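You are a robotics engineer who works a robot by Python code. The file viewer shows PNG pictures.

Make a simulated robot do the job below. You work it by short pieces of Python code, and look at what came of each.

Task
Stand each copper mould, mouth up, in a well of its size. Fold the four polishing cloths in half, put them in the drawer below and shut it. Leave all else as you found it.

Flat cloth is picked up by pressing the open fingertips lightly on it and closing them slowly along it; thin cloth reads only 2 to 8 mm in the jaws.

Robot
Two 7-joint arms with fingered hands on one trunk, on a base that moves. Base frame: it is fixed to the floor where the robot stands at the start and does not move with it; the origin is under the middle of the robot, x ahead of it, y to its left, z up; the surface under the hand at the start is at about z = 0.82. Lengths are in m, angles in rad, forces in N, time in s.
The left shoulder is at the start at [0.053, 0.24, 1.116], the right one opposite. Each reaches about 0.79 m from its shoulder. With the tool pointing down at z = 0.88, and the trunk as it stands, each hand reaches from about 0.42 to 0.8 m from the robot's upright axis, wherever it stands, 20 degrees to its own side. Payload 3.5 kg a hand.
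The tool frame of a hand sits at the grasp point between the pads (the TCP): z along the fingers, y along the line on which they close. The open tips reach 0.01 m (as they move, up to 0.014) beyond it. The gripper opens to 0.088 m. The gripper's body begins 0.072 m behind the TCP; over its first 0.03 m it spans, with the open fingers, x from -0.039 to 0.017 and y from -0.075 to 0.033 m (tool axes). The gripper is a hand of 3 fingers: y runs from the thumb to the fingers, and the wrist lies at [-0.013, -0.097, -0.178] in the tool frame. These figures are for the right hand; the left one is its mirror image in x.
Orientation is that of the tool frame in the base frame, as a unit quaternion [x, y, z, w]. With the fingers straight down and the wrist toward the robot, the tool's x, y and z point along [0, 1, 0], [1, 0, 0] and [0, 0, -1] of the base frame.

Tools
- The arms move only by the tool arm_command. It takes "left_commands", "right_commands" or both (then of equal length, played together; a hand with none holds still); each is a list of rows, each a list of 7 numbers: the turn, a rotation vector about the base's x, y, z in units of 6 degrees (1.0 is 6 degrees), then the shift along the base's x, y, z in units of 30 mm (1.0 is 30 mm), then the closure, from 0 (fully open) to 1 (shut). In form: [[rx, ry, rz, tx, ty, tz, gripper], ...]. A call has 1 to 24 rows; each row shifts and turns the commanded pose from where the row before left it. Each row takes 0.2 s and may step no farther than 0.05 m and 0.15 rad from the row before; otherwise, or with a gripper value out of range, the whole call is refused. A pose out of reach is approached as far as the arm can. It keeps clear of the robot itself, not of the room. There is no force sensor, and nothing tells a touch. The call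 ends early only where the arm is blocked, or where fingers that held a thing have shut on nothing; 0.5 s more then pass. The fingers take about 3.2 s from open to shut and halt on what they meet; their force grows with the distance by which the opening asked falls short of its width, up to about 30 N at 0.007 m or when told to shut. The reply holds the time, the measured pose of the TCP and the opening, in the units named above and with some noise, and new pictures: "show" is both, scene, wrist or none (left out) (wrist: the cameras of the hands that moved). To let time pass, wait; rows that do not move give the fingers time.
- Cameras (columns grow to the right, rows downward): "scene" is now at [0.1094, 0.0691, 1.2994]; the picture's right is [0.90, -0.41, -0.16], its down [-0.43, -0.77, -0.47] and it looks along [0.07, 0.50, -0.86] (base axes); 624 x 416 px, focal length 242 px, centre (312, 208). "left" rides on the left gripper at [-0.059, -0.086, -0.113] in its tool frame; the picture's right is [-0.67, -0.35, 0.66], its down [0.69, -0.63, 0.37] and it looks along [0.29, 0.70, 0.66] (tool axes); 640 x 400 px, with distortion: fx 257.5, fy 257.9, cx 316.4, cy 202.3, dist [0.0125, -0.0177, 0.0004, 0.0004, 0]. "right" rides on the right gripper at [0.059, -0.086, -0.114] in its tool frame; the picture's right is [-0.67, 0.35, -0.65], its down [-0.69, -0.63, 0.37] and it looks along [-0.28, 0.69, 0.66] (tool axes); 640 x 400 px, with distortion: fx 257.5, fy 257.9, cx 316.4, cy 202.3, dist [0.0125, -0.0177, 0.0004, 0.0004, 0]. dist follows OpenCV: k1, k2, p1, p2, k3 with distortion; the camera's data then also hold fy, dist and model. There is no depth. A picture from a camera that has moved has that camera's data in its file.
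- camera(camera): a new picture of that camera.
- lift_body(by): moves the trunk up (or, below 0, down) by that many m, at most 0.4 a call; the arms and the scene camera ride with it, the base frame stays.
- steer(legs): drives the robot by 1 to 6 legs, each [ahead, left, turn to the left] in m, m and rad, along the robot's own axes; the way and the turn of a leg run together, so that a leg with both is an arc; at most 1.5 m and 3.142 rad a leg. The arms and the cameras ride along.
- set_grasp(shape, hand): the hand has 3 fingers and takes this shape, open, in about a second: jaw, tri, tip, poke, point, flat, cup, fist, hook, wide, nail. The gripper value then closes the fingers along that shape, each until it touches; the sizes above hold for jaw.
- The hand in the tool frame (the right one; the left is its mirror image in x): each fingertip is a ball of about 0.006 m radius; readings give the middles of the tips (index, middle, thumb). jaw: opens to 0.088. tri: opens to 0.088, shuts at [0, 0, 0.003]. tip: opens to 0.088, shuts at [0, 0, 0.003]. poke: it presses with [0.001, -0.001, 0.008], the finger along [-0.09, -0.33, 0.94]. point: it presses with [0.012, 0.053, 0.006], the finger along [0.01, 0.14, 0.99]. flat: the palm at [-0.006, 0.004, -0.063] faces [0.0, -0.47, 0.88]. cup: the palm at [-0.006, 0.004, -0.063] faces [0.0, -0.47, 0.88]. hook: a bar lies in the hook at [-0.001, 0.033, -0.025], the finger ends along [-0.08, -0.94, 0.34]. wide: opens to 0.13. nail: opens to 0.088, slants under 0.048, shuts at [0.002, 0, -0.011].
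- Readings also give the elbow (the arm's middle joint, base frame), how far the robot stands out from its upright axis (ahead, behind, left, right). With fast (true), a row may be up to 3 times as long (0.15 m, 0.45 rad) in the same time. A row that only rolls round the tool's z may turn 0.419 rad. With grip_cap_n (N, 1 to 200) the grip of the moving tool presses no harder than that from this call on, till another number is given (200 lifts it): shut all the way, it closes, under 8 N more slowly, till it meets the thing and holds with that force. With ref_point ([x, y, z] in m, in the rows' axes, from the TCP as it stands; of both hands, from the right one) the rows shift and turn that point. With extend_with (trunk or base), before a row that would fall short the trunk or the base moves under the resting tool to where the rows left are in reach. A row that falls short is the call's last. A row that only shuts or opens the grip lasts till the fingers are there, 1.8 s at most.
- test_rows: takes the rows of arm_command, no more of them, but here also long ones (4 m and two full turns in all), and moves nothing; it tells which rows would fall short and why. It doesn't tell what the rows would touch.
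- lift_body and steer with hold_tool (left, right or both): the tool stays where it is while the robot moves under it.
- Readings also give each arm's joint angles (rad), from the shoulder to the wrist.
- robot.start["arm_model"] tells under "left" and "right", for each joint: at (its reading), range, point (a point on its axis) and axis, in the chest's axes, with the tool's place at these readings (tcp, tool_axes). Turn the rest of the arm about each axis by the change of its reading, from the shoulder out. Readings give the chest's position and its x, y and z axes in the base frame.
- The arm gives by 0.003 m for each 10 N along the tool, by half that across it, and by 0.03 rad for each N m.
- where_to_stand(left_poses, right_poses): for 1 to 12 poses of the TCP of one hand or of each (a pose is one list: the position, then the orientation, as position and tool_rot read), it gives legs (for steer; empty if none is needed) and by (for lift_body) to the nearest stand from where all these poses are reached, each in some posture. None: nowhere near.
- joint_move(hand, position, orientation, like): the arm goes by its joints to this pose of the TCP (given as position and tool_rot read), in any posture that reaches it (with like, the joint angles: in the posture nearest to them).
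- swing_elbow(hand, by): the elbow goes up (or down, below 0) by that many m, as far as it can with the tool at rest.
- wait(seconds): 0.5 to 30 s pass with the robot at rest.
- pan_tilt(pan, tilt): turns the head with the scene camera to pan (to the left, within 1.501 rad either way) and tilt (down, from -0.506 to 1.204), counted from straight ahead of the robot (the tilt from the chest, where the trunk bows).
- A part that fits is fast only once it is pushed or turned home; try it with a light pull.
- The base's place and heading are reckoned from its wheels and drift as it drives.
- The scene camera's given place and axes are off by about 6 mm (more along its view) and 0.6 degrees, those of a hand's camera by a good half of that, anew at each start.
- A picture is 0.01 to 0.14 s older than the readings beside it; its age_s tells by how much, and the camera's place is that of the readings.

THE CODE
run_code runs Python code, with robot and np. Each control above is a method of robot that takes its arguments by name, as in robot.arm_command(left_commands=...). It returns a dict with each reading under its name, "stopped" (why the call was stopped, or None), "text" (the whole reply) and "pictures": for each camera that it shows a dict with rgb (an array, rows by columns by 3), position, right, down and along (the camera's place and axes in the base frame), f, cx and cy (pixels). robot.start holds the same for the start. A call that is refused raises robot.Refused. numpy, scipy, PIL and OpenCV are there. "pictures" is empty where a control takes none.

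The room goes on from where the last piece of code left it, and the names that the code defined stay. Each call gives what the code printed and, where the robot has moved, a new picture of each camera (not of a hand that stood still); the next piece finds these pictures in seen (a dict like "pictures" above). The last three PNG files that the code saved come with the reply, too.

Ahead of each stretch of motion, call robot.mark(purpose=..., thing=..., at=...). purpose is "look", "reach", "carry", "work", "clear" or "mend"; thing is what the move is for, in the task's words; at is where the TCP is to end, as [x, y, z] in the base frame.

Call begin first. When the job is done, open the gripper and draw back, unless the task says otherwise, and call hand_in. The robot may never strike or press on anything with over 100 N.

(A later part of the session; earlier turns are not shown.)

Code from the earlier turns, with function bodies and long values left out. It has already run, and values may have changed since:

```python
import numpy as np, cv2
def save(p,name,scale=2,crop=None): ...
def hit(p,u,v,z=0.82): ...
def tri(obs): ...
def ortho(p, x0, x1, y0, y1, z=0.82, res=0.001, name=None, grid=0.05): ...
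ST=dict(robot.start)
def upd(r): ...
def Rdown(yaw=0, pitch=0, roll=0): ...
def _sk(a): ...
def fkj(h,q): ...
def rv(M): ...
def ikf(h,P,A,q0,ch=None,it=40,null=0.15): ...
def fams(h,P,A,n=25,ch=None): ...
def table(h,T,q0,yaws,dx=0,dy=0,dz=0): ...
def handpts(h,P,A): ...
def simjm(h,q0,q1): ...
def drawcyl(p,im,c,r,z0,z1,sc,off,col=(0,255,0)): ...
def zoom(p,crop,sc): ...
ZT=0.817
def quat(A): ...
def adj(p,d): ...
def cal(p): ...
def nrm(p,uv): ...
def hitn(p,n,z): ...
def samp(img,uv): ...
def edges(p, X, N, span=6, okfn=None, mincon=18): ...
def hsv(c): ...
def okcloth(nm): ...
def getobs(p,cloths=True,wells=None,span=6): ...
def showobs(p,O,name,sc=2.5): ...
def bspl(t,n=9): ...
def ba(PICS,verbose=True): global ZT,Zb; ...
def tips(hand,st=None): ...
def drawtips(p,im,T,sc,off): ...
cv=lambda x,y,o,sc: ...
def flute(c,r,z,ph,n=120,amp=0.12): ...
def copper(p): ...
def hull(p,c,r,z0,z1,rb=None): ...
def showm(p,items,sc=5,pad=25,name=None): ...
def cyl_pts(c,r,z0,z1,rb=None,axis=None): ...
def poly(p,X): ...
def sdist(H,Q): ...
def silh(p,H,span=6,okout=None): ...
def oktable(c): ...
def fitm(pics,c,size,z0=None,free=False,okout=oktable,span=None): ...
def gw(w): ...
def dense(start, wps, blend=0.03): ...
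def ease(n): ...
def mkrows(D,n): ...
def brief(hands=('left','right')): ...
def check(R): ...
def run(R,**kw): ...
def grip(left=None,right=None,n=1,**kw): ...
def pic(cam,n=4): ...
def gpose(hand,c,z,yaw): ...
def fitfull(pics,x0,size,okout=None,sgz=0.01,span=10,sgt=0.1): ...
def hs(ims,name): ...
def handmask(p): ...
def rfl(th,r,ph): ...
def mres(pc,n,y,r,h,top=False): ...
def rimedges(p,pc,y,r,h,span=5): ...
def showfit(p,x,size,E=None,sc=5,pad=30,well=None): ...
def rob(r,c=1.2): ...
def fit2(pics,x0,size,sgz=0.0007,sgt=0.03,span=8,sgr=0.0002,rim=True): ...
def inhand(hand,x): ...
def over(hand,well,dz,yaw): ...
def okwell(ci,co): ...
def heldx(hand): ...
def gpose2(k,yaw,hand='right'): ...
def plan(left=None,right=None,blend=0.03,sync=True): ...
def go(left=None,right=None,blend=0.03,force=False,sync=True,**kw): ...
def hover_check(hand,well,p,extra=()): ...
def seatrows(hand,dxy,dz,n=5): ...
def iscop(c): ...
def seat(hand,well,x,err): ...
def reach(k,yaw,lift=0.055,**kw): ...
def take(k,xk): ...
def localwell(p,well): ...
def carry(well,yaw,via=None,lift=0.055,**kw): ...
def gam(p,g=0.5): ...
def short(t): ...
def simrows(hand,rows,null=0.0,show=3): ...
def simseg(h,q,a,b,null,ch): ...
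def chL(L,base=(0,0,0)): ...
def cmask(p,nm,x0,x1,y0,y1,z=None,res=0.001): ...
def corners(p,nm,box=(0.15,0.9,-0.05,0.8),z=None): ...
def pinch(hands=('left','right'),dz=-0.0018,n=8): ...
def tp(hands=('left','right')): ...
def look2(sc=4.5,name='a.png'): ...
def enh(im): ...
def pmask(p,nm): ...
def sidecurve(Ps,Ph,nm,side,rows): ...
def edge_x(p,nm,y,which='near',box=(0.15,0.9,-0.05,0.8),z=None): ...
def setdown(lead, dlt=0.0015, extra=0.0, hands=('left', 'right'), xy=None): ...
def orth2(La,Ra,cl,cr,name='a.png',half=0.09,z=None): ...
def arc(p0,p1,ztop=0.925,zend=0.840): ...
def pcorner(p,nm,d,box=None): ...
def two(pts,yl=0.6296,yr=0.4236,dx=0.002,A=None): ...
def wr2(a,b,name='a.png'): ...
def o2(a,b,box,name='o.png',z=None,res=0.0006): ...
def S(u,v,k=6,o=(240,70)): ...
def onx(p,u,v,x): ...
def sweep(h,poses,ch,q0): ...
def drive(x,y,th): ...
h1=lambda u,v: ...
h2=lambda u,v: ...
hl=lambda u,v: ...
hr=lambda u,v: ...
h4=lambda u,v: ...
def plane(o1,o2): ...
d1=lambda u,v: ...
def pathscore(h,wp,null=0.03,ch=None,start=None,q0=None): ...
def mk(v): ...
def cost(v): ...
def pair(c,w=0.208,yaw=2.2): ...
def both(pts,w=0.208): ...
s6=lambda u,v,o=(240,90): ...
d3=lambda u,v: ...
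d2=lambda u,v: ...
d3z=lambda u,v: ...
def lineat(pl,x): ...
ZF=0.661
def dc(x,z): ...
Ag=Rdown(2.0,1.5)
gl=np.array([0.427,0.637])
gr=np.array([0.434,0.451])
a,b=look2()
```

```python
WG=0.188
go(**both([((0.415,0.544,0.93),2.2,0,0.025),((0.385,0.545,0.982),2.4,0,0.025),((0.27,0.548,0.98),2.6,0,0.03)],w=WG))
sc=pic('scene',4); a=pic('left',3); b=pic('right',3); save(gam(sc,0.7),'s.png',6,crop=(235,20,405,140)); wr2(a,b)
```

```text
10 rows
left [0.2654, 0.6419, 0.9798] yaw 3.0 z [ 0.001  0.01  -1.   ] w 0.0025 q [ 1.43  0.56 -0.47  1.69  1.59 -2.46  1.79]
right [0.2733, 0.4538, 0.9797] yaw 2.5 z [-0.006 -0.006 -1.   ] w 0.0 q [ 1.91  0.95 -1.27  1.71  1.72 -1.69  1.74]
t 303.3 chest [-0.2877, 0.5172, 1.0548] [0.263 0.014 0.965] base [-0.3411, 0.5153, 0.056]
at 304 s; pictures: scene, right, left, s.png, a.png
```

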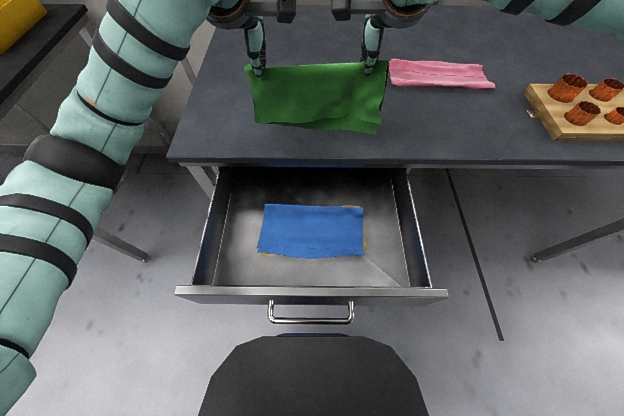

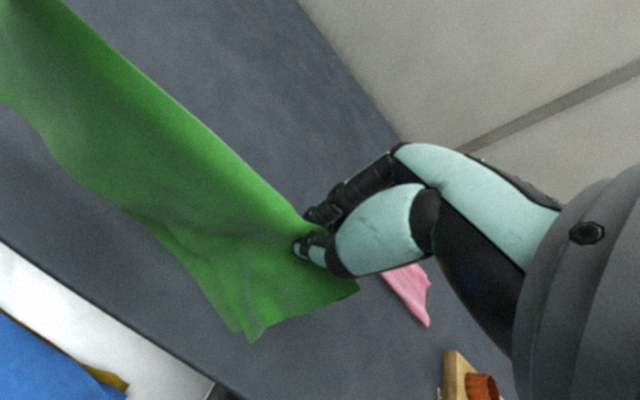

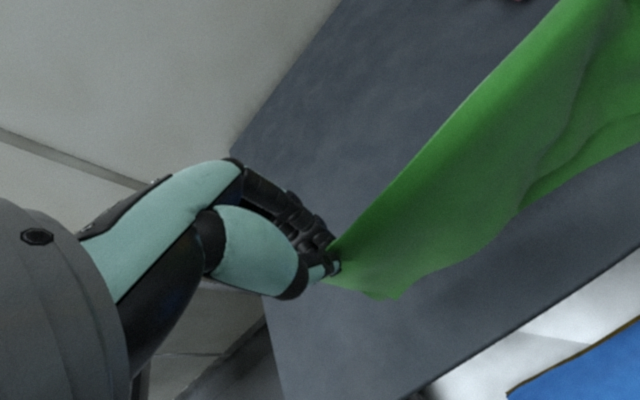

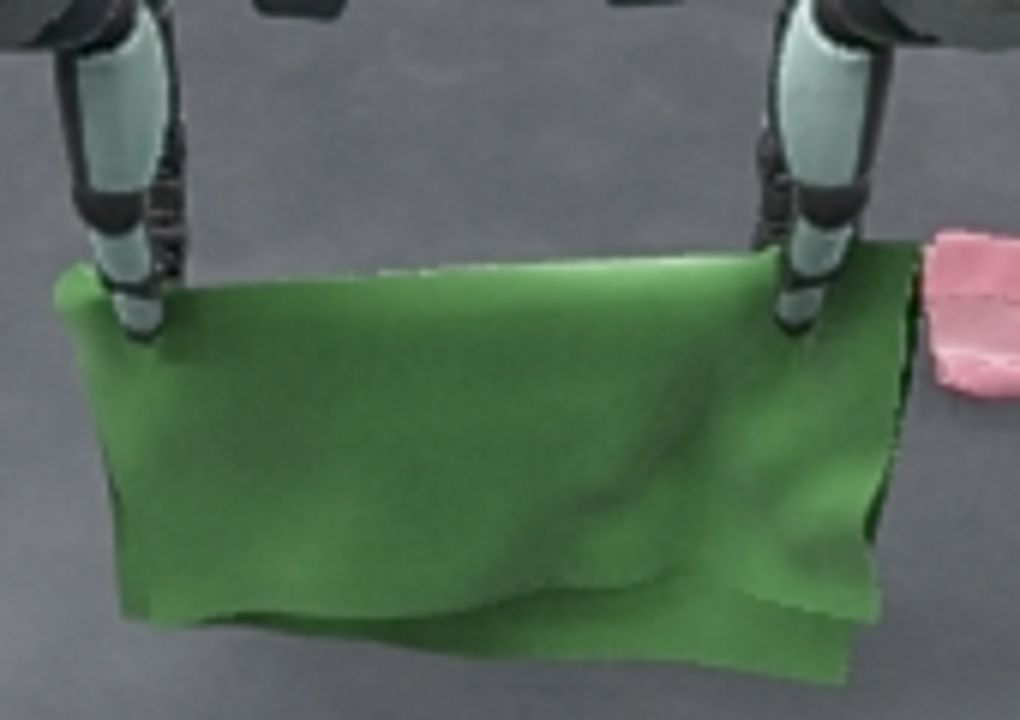

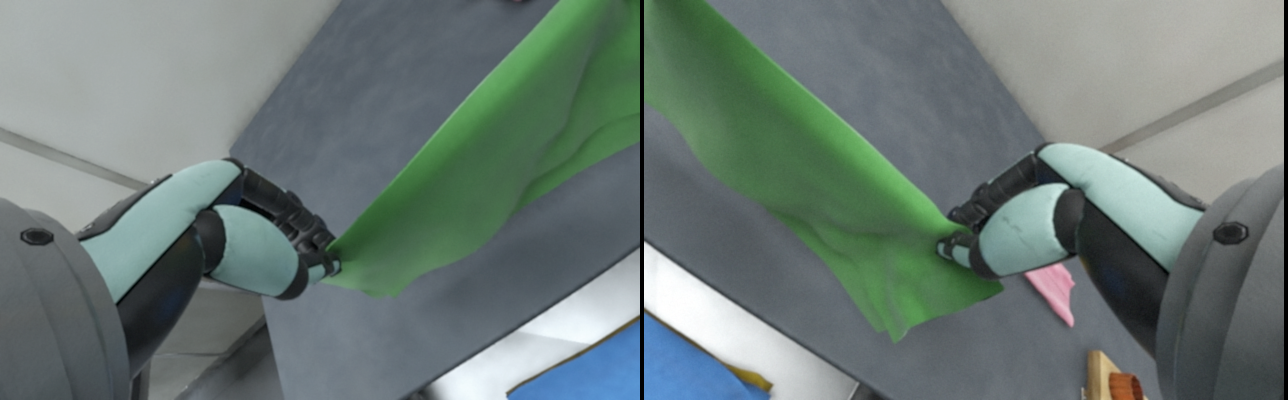

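```python
s6=lambda u,v,o=(235,20):(cal(sc),*S(u,v,6,o))
print('nearR',tri([s6(878,622),(cal(b),251,343)]),'farR',tri([s6(845,686),(cal(b),236,331)]),'nearL',tri([s6(152,626),(cal(a),398,299)]))
for uv in ((122,616),(152,626),(500,600),(500,658),(878,622),(845,686)): print(uv,onx(*s6(*uv),0.27).round(3))
for bx in (-0.41,-0.43,-0.45):
    for h in ('left','right'):
        pts=[((0.17,0.54,0.98),0),((0.045,0.535,0.905),-10),((-0.005,0.535,0.835),-18),((-0.005,0.535,0.80),-18),((0.147,0.543,0.695),0)]
        o=sweep(h,[(pair(c,WG,2.6)[0 if h=='left' else 1],Rdown(2.6,p)) for c,p in pts],chL(-0.055,(bx,0.512,0.048)),ST[h+'_joint angles']); print(bx,h,[(float(round(r[1],3)),float(round(r[2],2))) for r in o])
drive(-0.44,0.513,0.048)
sc=pic('scene',4); save(gam(sc,0.8),'s.png',2)
```

```text
nearR (array([0.2385, 0.4148, 0.8971]), [array([-0.1,  0. ]), array([0.2, 0.1])]) farR (array([0.2484, 0.4158, 0.8599]), [array([ 0.1, -0. ]), array([-0.3, -0.1])]) nearL (array([0.2639, 0.6601, 0.8599]), [array([0.4, 0.1]), array([-0.8,  0.4])])
(122, 616) [0.27  0.673 0.859]
(152, 626) [0.27  0.663 0.855]
(500, 600) [0.27  0.537 0.872]
(500, 658) [0.27  0.537 0.846]
(878, 622) [0.27  0.405 0.869]
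(845, 686) [0.27  0.41  0.839]
-0.41 left [(0.0, 0.69), (0.0, 0.28), (0.0, 0.19), (0.0, 0.21), (0.0, 0.75)]
-0.41 right [(0.0, 0.68), (0.0, 0.28), (0.0, 0.2), (0.0, 0.23), (0.0, 0.75)]
-0.43 left [(0.0, 0.78), (0.0, 0.35), (0.0, 0.27), (0.0, 0.29), (0.0, 0.83)]
-0.43 right [(0.0, 0.77), (0.0, 0.35), (0.0, 0.27), (0.0, 0.29), (0.0, 0.84)]
-0.45 left [(0.0, 0.79), (0.0, 0.43), (0.0, 0.34), (0.0, 0.36), (0.0, 0.92)]
-0.45 right [(0.0, 0.86), (0.0, 0.42), (0.0, 0.34), (0.0, 0.36), (0.0, 0.92)]
stopped None
left [0.1695, 0.6345, 0.9791] yaw 2.4 z [-0.     0.008 -1.   ] w 0.0025 q [ 1.43  0.56 -0.47  1.69  1.59 -2.46  1.79]
right [0.1757, 0.447, 0.9793] yaw 1.9 z [-0.006 -0.003 -1.   ] w 0.0 q [ 1.91  0.95 -1.27  1.71  1.72 -1.69  1.74]
t 307.4 chest [-0.3854, 0.5156, 1.0548] [0.263 0.011 0.965] base [-0.4389, 0.514, 0.043]
at 308 s; pictures: scene, right, left, s.png
```

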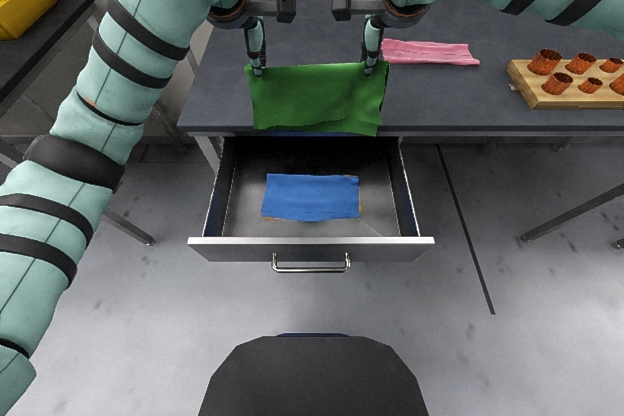

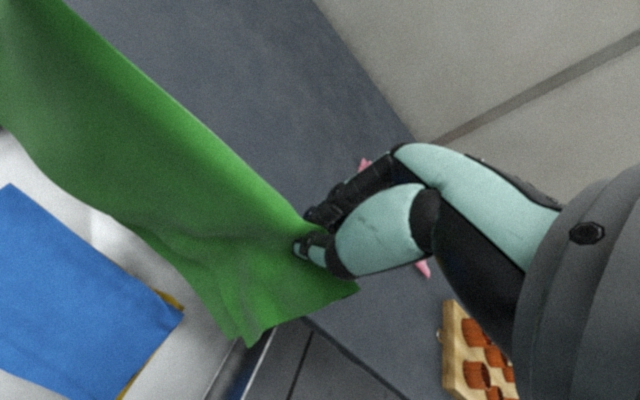

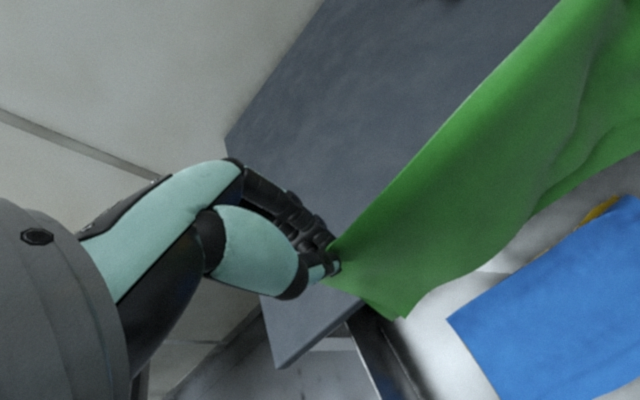

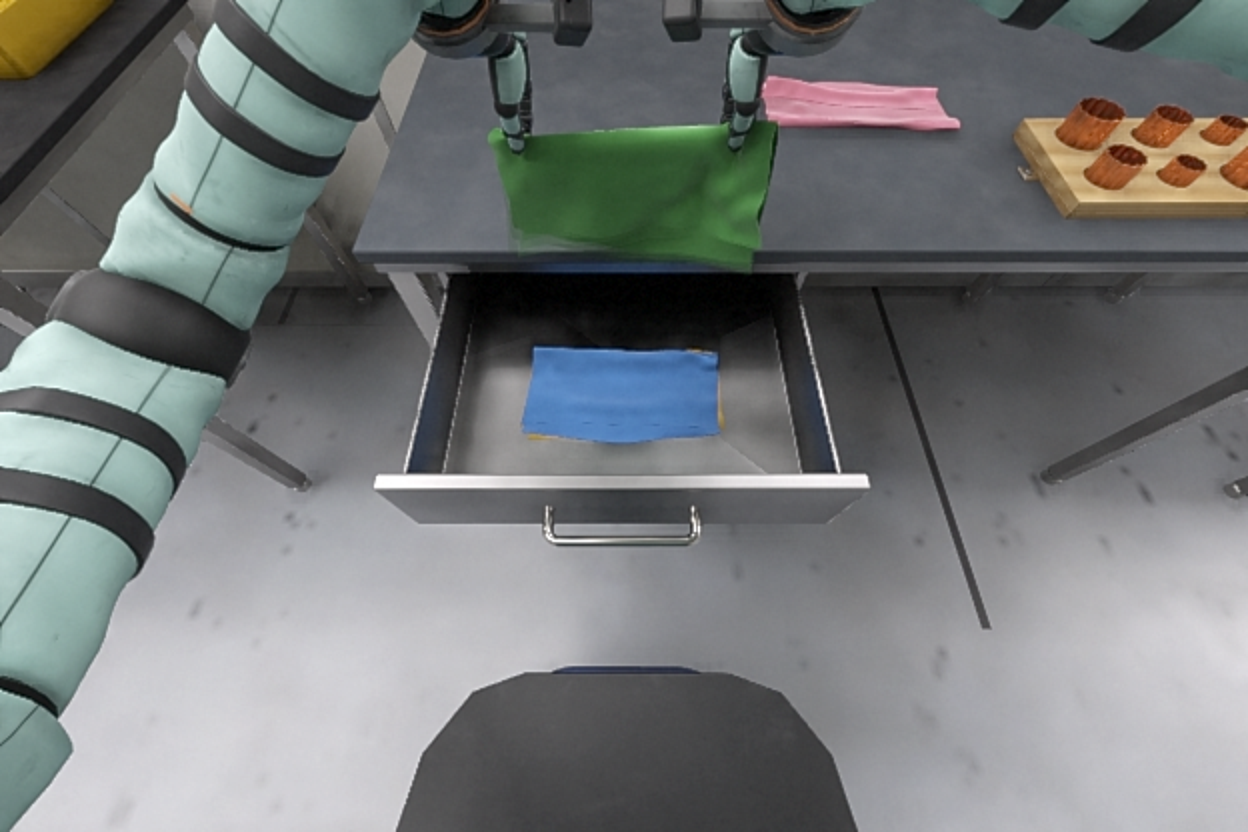

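```python
dz=lambda u,v:(cal(sc),*S(u,v,2,(0,0)))
pl_,pr_=hit(*dz(377,476),0.773),hit(*dz(867,475),0.773); tb=hit(*dz(820,251),ZT); print(pl_.round(4),pr_.round(4),tb.round(4))
assert abs((pl_[0]+pr_[0])/2+0.051)<0.008 and abs((pl_[1]+pr_[1])/2-0.533)<0.01
def dg(x,z): return (x,0.5415+0.05*x,z)
go(**both([(dg(0.055,0.905),2.6,-10,0.028),(dg(0.004,0.84),2.6,-16,0.022),(dg(0.002,0.80),2.6,-16,0.014),(dg(0.012,0.779),2.6,-15,0.011),(dg(0.046,0.769),2.6,-13,0.015),(dg(0.112,0.719),2.6,-6,0.02),(dg(0.147,0.696),2.6,-1,0.012)],w=WG),blend=0.015)
tp(); sc=pic('scene',3); a=pic('left',3); b=pic('right',3); save(gam(sc,0.7),'s.png',5,crop=(200,120,430,270)); wr2(a,b)
```

```text
[-0.0638  0.7805  0.773 ] [-0.0404  0.2884  0.773 ] [0.2209 0.3142 0.8214]
25 rows
left [0.1419, 0.6422, 0.6963] yaw 2.3 z [-0.018  0.001 -1.   ] w 0.0024 q [ 0.93  0.56 -0.77  1.67  0.83 -1.64  1.48]
right [0.1502, 0.4557, 0.6962] yaw 2.5 z [-0.016 -0.002 -1.   ] w 0.0 q [ 1.43  0.74 -1.48  1.65  1.   -1.33  1.9 ]
t 317.0 chest [-0.3861, 0.5159, 1.0552] [0.262 0.011 0.965] base [-0.4387, 0.514, 0.043]
left z 0.6963 w 0.0024 [[-0.0054, 0.0068, 0.0024], [0.0081, 0.0066, 0.0022], [-0.0002, -0.0054, 0.0011]] [0.6878 0.688  0.6893]
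right z 0.6962 w 0.0 [[0.0054, 0.0045, 0.0038], [-0.0097, 0.0, 0.0027], [0.0013, -0.0017, 0.001]] [0.6863 0.6875 0.6892]
at 317 s; pictures: scene, right, left, s.png, a.png
```

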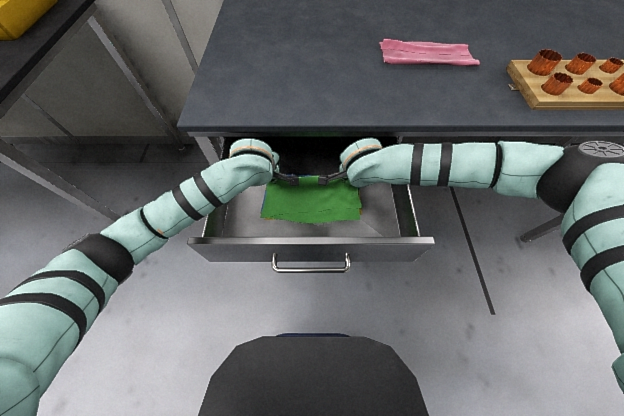

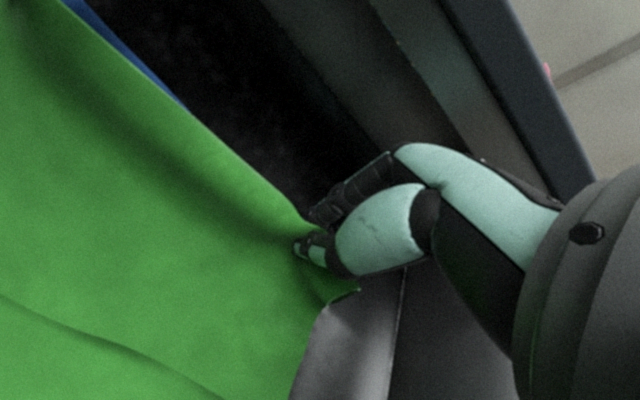

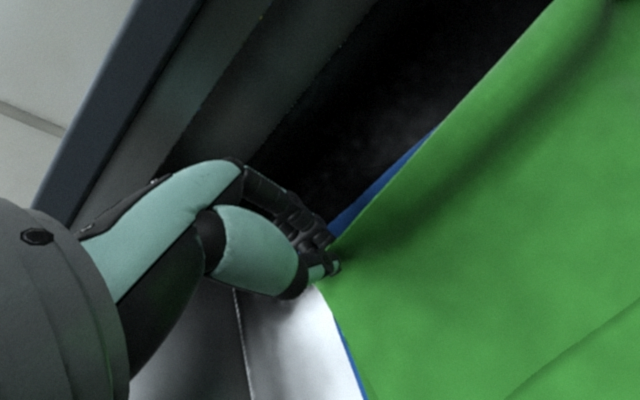

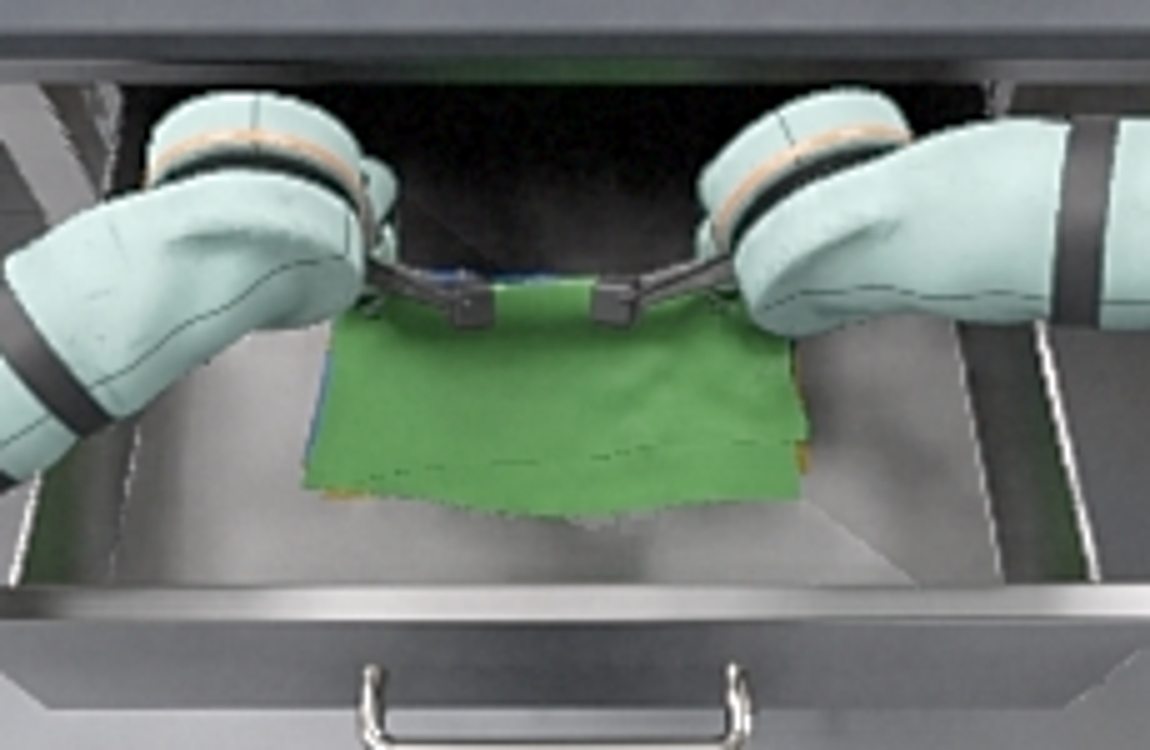

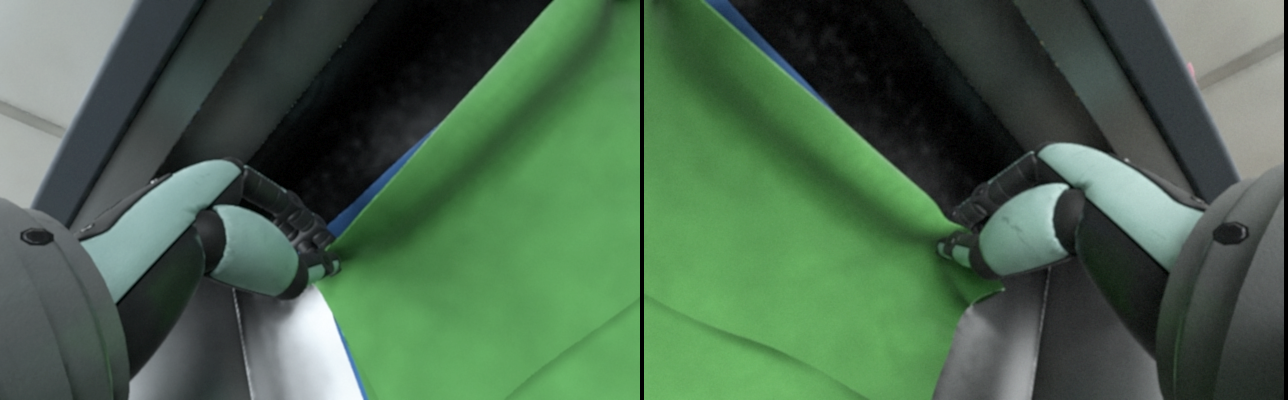

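```python
sc=pic('scene',8); ortho(cal(sc),-0.02,0.22,0.36,0.72,z=ZF+0.012,res=0.0005,name='o.png',grid=0.02)
a=pic('left',4); b=pic('right',4); o2(a,b,(0.0,0.2,0.38,0.70),name='a.png',z=ZF+0.013,res=0.0005)
```

```text
at 317 s; pictures: o.png, a.png
```

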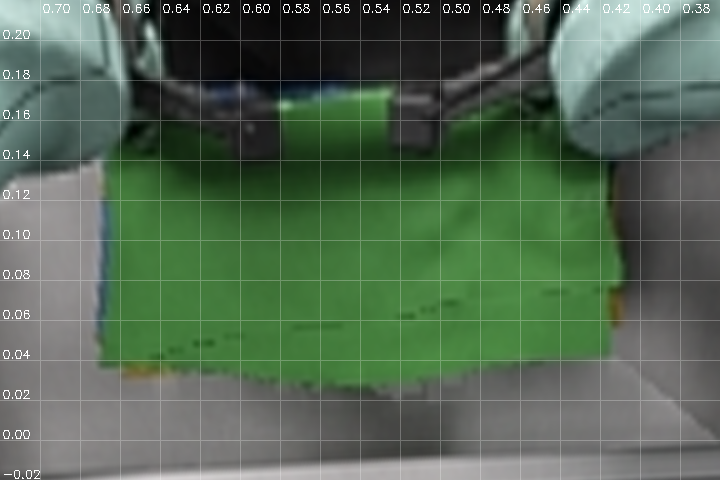

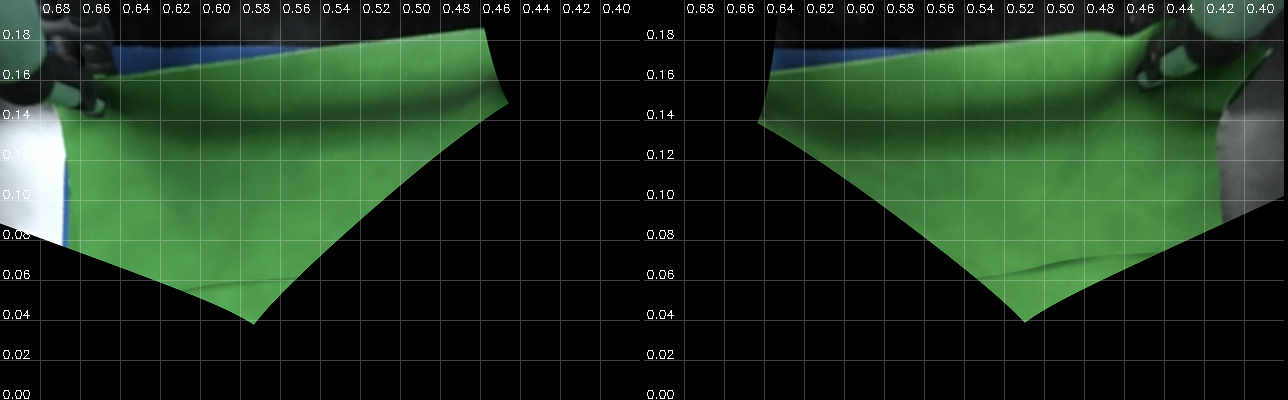

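```python
robot.mark(purpose='clear',thing='polishing cloth',at=[0.125,0.548,0.77])
grip(gw(0.03),gw(0.03))
go(**both([(dg(0.147,0.72),2.6,-2,0.018),(dg(0.122,0.765),2.6,-8,0.025)],w=WG),blend=0.012)
sc=pic('scene',6); a=pic('left',6); b=pic('right',6); o2(a,b,(0.0,0.22,0.38,0.70),name='o.png',z=ZF+0.012,res=0.0005); wr2(a,b)
```

```text
left width 0.0312 [[-0.0052, 0.0215, 0.0037], [0.0087, 0.0208, 0.0023], [0.0005, -0.0225, 0.0018]]
right width 0.0312 [[0.0048, 0.0213, 0.0028], [-0.0095, 0.0215, 0.0027], [0.0004, -0.0215, 0.002]]
5 rows
left [0.1181, 0.6418, 0.7643] yaw 2.8 z [-0.135 -0.009 -0.991] w 0.0307 q [ 1.    0.57 -0.66  1.8   1.18 -2.02  1.62]
right [0.1258, 0.4534, 0.7652] yaw 2.8 z [-0.141 -0.009 -0.99 ] w 0.0309 q [ 1.56  0.83 -1.42  1.79  1.34 -1.48  1.87]
t 319.9 chest [-0.386, 0.5158, 1.0551] [0.262 0.011 0.965] base [-0.4387, 0.514, 0.043]
at 320 s; pictures: scene, right, left, o.png, a.png
```

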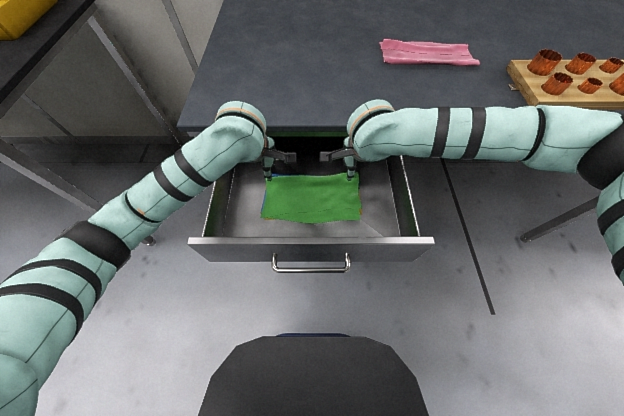

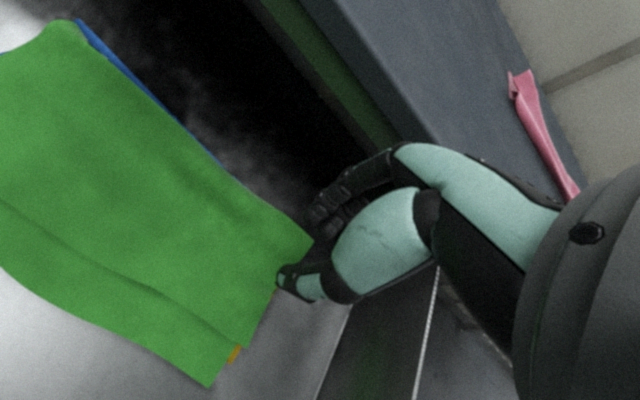

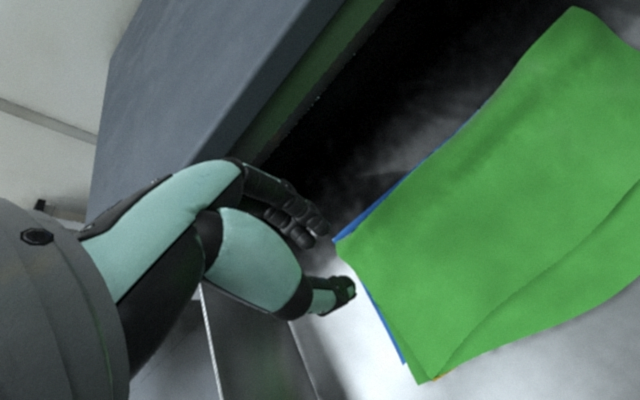

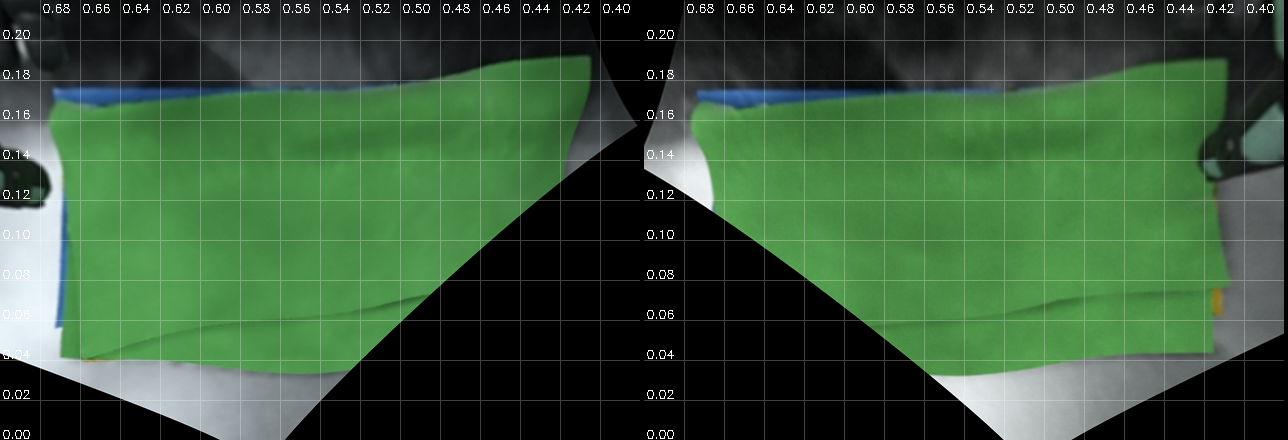

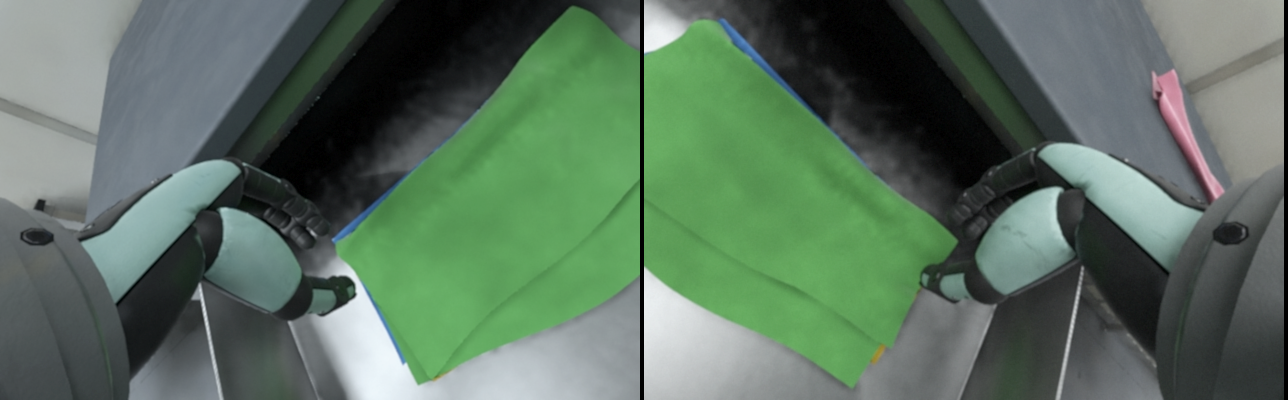

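```python
robot.mark(purpose='work',thing='polishing cloth',at=[0.08,0.474,0.68])
As=Rdown(2.6,1.0)
go(right=[((0.109,0.475,0.70),As,None,0.022),((0.109,0.475,0.681),As,None,0.007)],blend=0.008); tp(('right',))
b=pic('right',4); a=pic('left',4); hs([zoom(gam(b,0.8),(180,140,400,360),3.5),zoom(gam(a,0.8),(460,0,640,220),3.5)],'a.png')
```

```text
7 rows
right [0.1095, 0.4753, 0.6809] yaw 2.8 z [ 0.018 -0.001 -1.   ] w 0.0309 q [ 1.39  0.7  -1.52  1.76  0.91 -1.46  2.09]
t 321.6 chest [-0.3862, 0.5159, 1.0553] [0.262 0.011 0.965] base [-0.4387, 0.514, 0.043]
right z 0.6809 w 0.0309 [[0.0048, 0.0213, 0.0028], [-0.0095, 0.0215, 0.0027], [0.0004, -0.0215, 0.002]] [0.6725 0.6726 0.6725]
at 322 s; pictures: scene, right, a.png
```

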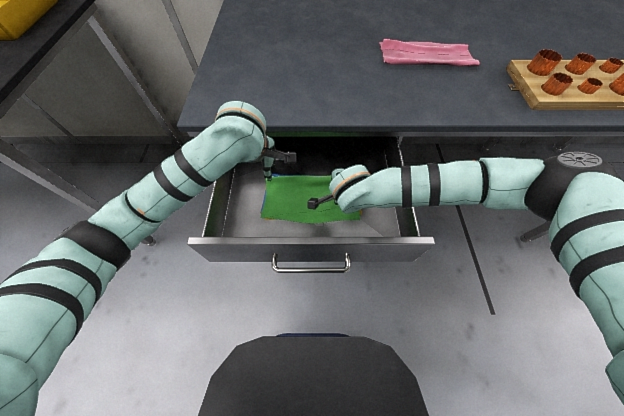

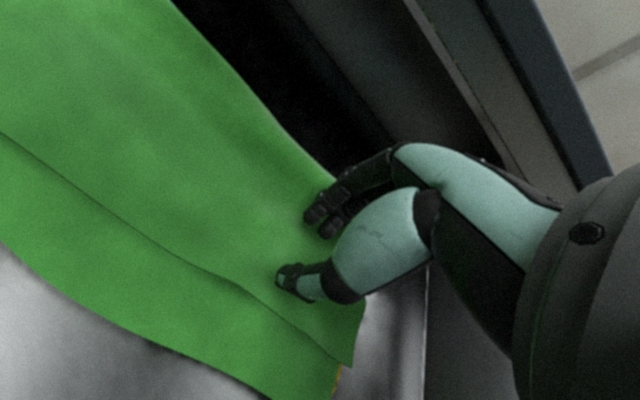

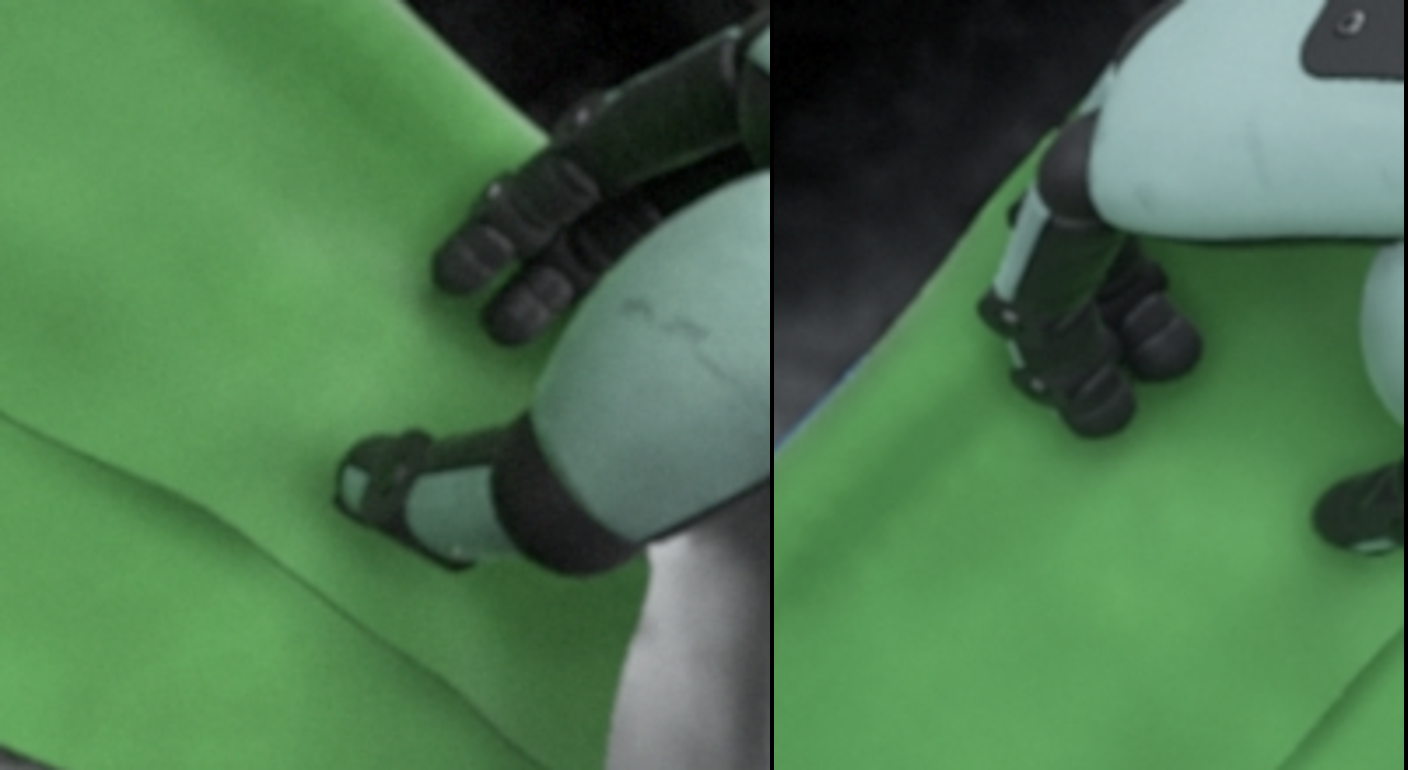

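```python
for z in (0.667,0.670,0.673,0.676): print(z,hit(cal(b),353,367,z).round(4))
def o1(p,box,z,name='o.png',res=0.0004): ortho(cal(p),*box,z=z,res=res,name=name,grid=0.02)
o1(b,(0.02,0.2,0.39,0.6),0.673,name='b.png')
go(right=[((0.1085,0.475,0.6795),As,None,0.004),((0.096,0.4744,0.6795),As,None,0.006)],blend=0.001); tp(('right',))
b=pic('right',4); o1(b,(0.02,0.2,0.39,0.6),0.673)
```

```text
0.667 [0.0804 0.4012 0.667 ]
0.67 [0.0789 0.4042 0.67  ]
0.673 [0.0774 0.4072 0.673 ]
0.676 [0.0759 0.4103 0.676 ]
4 rows
right [0.096, 0.4744, 0.6799] yaw 2.3 z [ 0.018 -0.001 -1.   ] w 0.0309 q [ 1.37  0.7  -1.52  1.81  0.91 -1.51  2.14]
t 322.9 chest [-0.3863, 0.5159, 1.0553] [0.262 0.011 0.965] base [-0.4387, 0.514, 0.043]
right z 0.6799 w 0.0309 [[0.0048, 0.0213, 0.0028], [-0.0095, 0.0215, 0.0027], [0.0004, -0.0215, 0.002]] [0.6715 0.6716 0.6715]
at 323 s; pictures: scene, right, b.png, o.png
```

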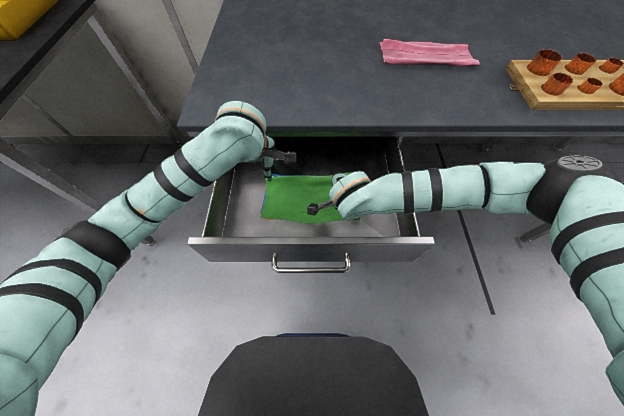

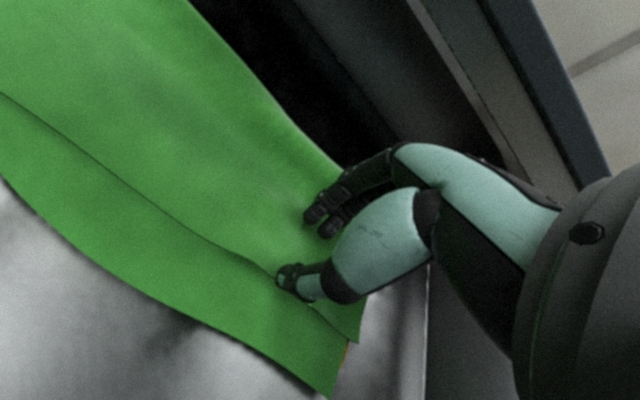

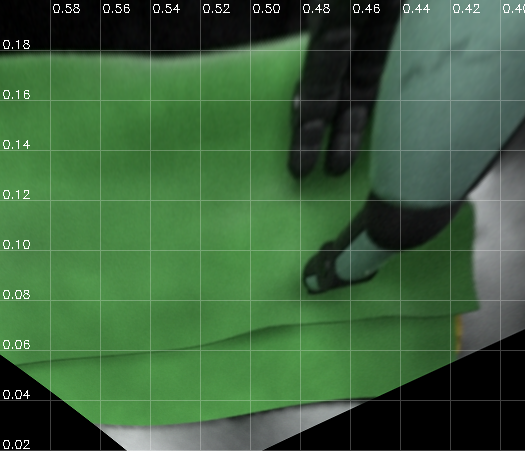

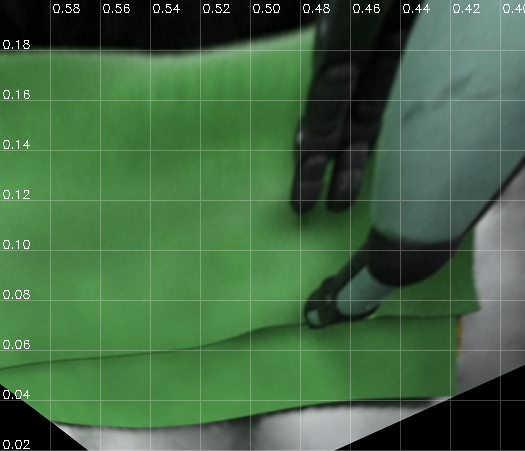

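```python
go(right=[((0.106,0.475,0.679),As,None,0.008),((0.1065,0.475,0.6732),As,None,0.004),((0.094,0.4744,0.6732),As,None,0.006)],blend=0.002); tp(('right',))
b=pic('right',4); o1(b,(0.02,0.2,0.39,0.6),0.667)
```

```text
6 rows
right [0.0935, 0.4742, 0.6738] yaw 2.8 z [ 0.016  0.002 -1.   ] w 0.0308 q [ 1.37  0.7  -1.53  1.81  0.89 -1.49  2.14]
t 324.5 chest [-0.3862, 0.5159, 1.0547] [0.263 0.011 0.965] base [-0.4387, 0.514, 0.043]
right z 0.6738 w 0.0308 [[0.0048, 0.0213, 0.0028], [-0.0095, 0.0215, 0.0027], [-0.0002, -0.0213, 0.0014]] [0.6653 0.6654 0.6661]
at 324 s; pictures: scene, right, o.png
```

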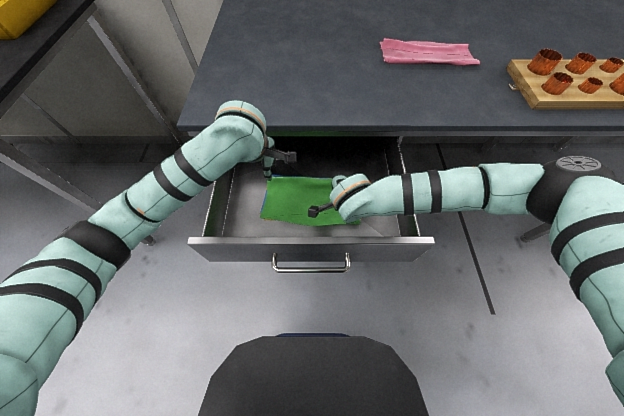

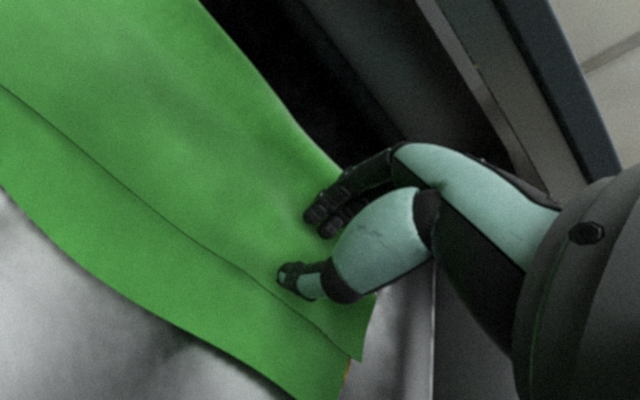

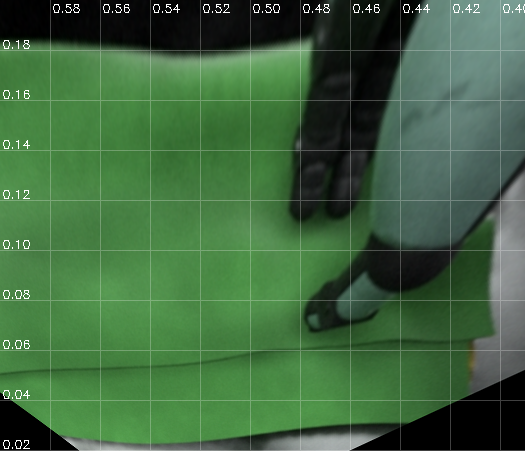

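```python
Gb1=pic('right',6)
robot.mark(purpose='mend',thing='polishing cloth',at=[0.068,0.41,0.672])
go(right=[((0.094,0.474,0.688),As,None,0.01),((0.07,0.412,0.695),Rdown(2.6,0),None,0.02)],blend=0.008); tp(('right',))
Gb2=pic('right',6); a=pic('left',4); sc=pic('scene',4)
hs([zoom(gam(Gb1,0.7),(280,270,400,400),5.5),zoom(gam(Gb2,0.7),(200,180,340,330),5)],'a.png'); o1(Gb2,(0.0,0.2,0.36,0.6),0.667)
```

```text
6 rows
right [0.0703, 0.4115, 0.6944] yaw 2.8 z [ 0.001  0.004 -1.   ] w 0.0314 q [ 1.35  0.93 -1.54  2.03  0.88 -1.47  2.14]
t 326.1 chest [-0.386, 0.5155, 1.0544] [0.263 0.011 0.965] base [-0.4387, 0.5141, 0.043]
right z 0.6944 w 0.0314 [[0.0048, 0.0213, 0.0028], [-0.0095, 0.0215, 0.0027], [0.0001, -0.0216, 0.0018]] [0.6857 0.6857 0.6866]
at 326 s; pictures: scene, right, a.png, o.png
```

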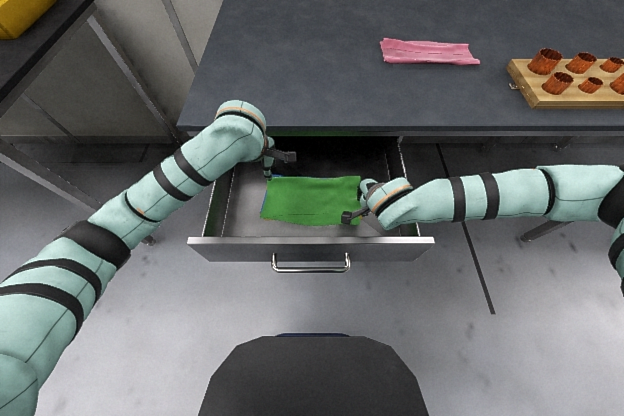

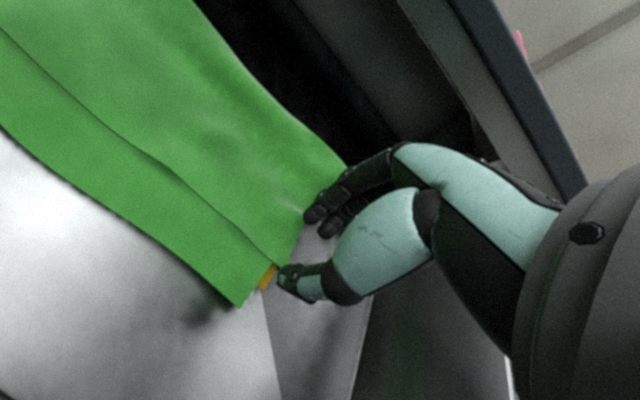

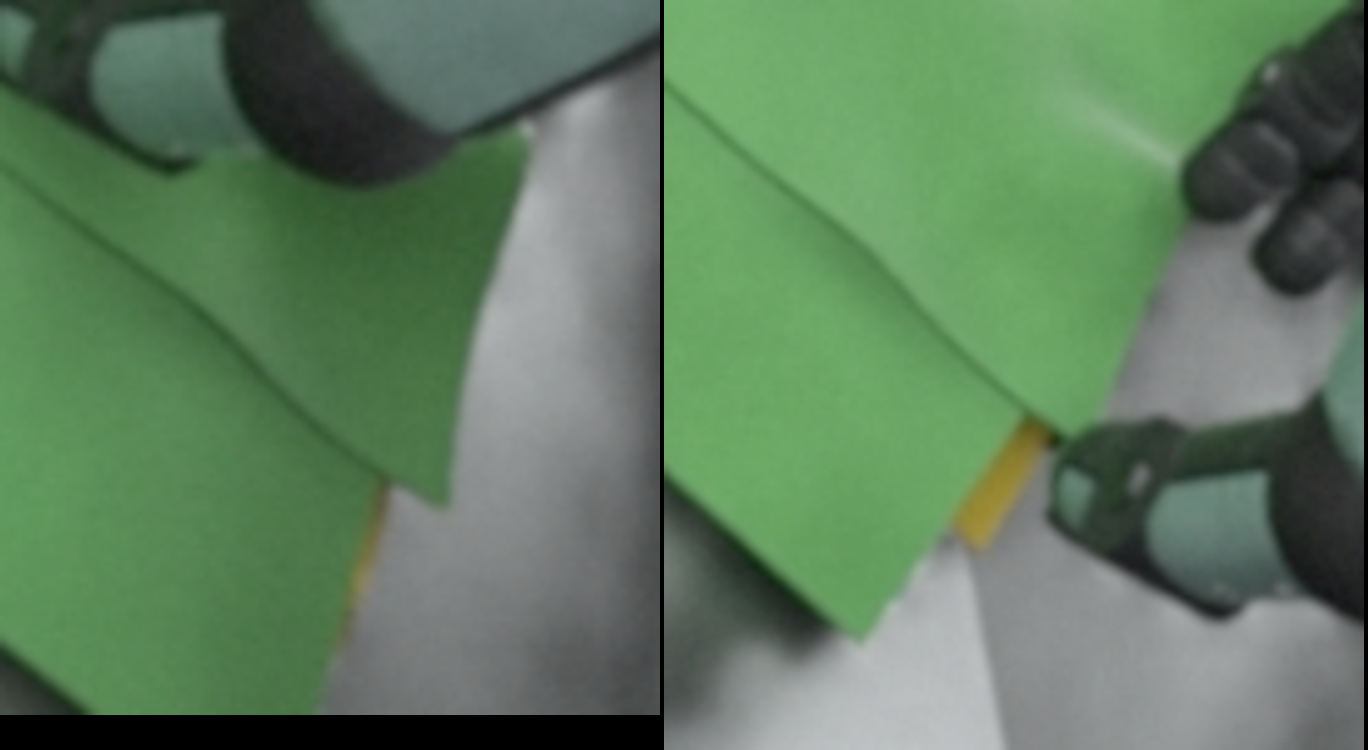

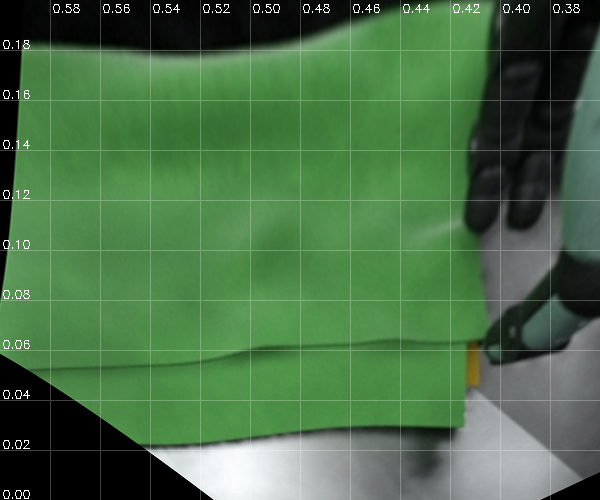

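```python
g1=lambda u,v:(cal(Gb1),*S(u,v,5.5,(280,270))); g2=lambda u,v:(cal(Gb2),*S(u-664,v,5,(200,180)))
print('top corner',tri([g1(446,512),g2(1092,458)])); print('yellow corner',tri([g1(345,645),g2(982,550)])); print('edge kink',tri([g1(205,312),g2(1000,393)]))
print('top side edge',[lineat([plane(g1(446,500),g1(478,330)),plane(g2(1105,420),g2(1150,300))],x) for x in (0.07,0.09)])
print('lower green side',[lineat([plane(g1(380,490),g1(318,700)),plane(g2(1028,418),g2(865,640))],x) for x in (0.035,0.06)])
print('yellow side',[lineat([plane(g1(390,490),g1(350,625)),plane(g2(1052,436),g2(984,548))],x) for x in (0.05,0.06)])
for z in (0.661,0.665,0.669,0.673): print(z,hit(*g2(862,643),z).round(4))
```

```text
top corner (array([0.0656, 0.4021, 0.6667]), [array([-0.6,  0.7]), array([ 0.6, -0.5])])
yellow corner (array([0.0499, 0.4059, 0.661 ]), [array([-1.2,  1.5]), array([ 1.2, -1.1])])
edge kink (array([0.095 , 0.3997, 0.61  ]), [array([ 0.7, -0.7]), array([-0.7,  0.6])])
top side edge [array([0.4043, 0.6684]), array([0.4103, 0.6725])]
lower green side [array([0.4149, 0.669 ]), array([0.4133, 0.6681])]
yellow side [array([0.4066, 0.6621]), array([0.4071, 0.663 ])]
0.661 [0.0316 0.4125 0.661 ]
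0.665 [0.0302 0.4138 0.665 ]
0.669 [0.0288 0.4152 0.669 ]
0.673 [0.0274 0.4166 0.673 ]
at 326 s; pictures: none, as the robot has not moved
```

```python
Tth=np.array([0.036,0.462,0.6695])
def thumbpose(w,pit,yaw=-22.4,T=None):
    B=Rdown(yaw,pit); return (Tth if T is None else T)-B@np.array([0,-(w/2+0.006),0.002]),B
p0,B0=thumbpose(0.031,4.3); print(p0, (p0+B0@np.array([0.059,-0.086,-0.114])).round(3),(p0+B0@np.array([-0.002,0.0215,0.0028])).round(4))
robot.mark(purpose='mend',thing='polishing cloth',at=p0.tolist())
go(right=[(p0+[0,0,0.014],B0,None,0.015),(p0,B0,None,0.005)],blend=0.005); tp(('right',)); print(tips('right').round(4))
b=pic('right',4); o1(b,(0.0,0.2,0.38,0.6),0.667); save(gam(b,0.8),'b.png',4,crop=(180,150,420,380))
```

```text
[0.0557 0.4539 0.6731] [-0.009  0.544  0.78 ] [0.0749 0.4438 0.6719]
8 rows
right [0.0554, 0.4546, 0.6731] yaw -22.8 z [ 0.066 -0.031 -0.997] w 0.0314 q [ 1.3   0.61 -1.5   1.88  1.14 -2.09  2.8 ]
t 328.2 chest [-0.3862, 0.516, 1.0545] [0.263 0.011 0.965] base [-0.4387, 0.514, 0.043]
right z 0.6731 w 0.0314 [[0.0048, 0.0213, 0.0028], [-0.0095, 0.0215, 0.0027], [0.0001, -0.0216, 0.0018]] [0.6658 0.666  0.6637]
[[0.077  0.4507 0.6718]
 [0.0717 0.4375 0.672 ]
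 [0.0357 0.463  0.6697]]
at 328 s; pictures: scene, right, o.png, b.png
```

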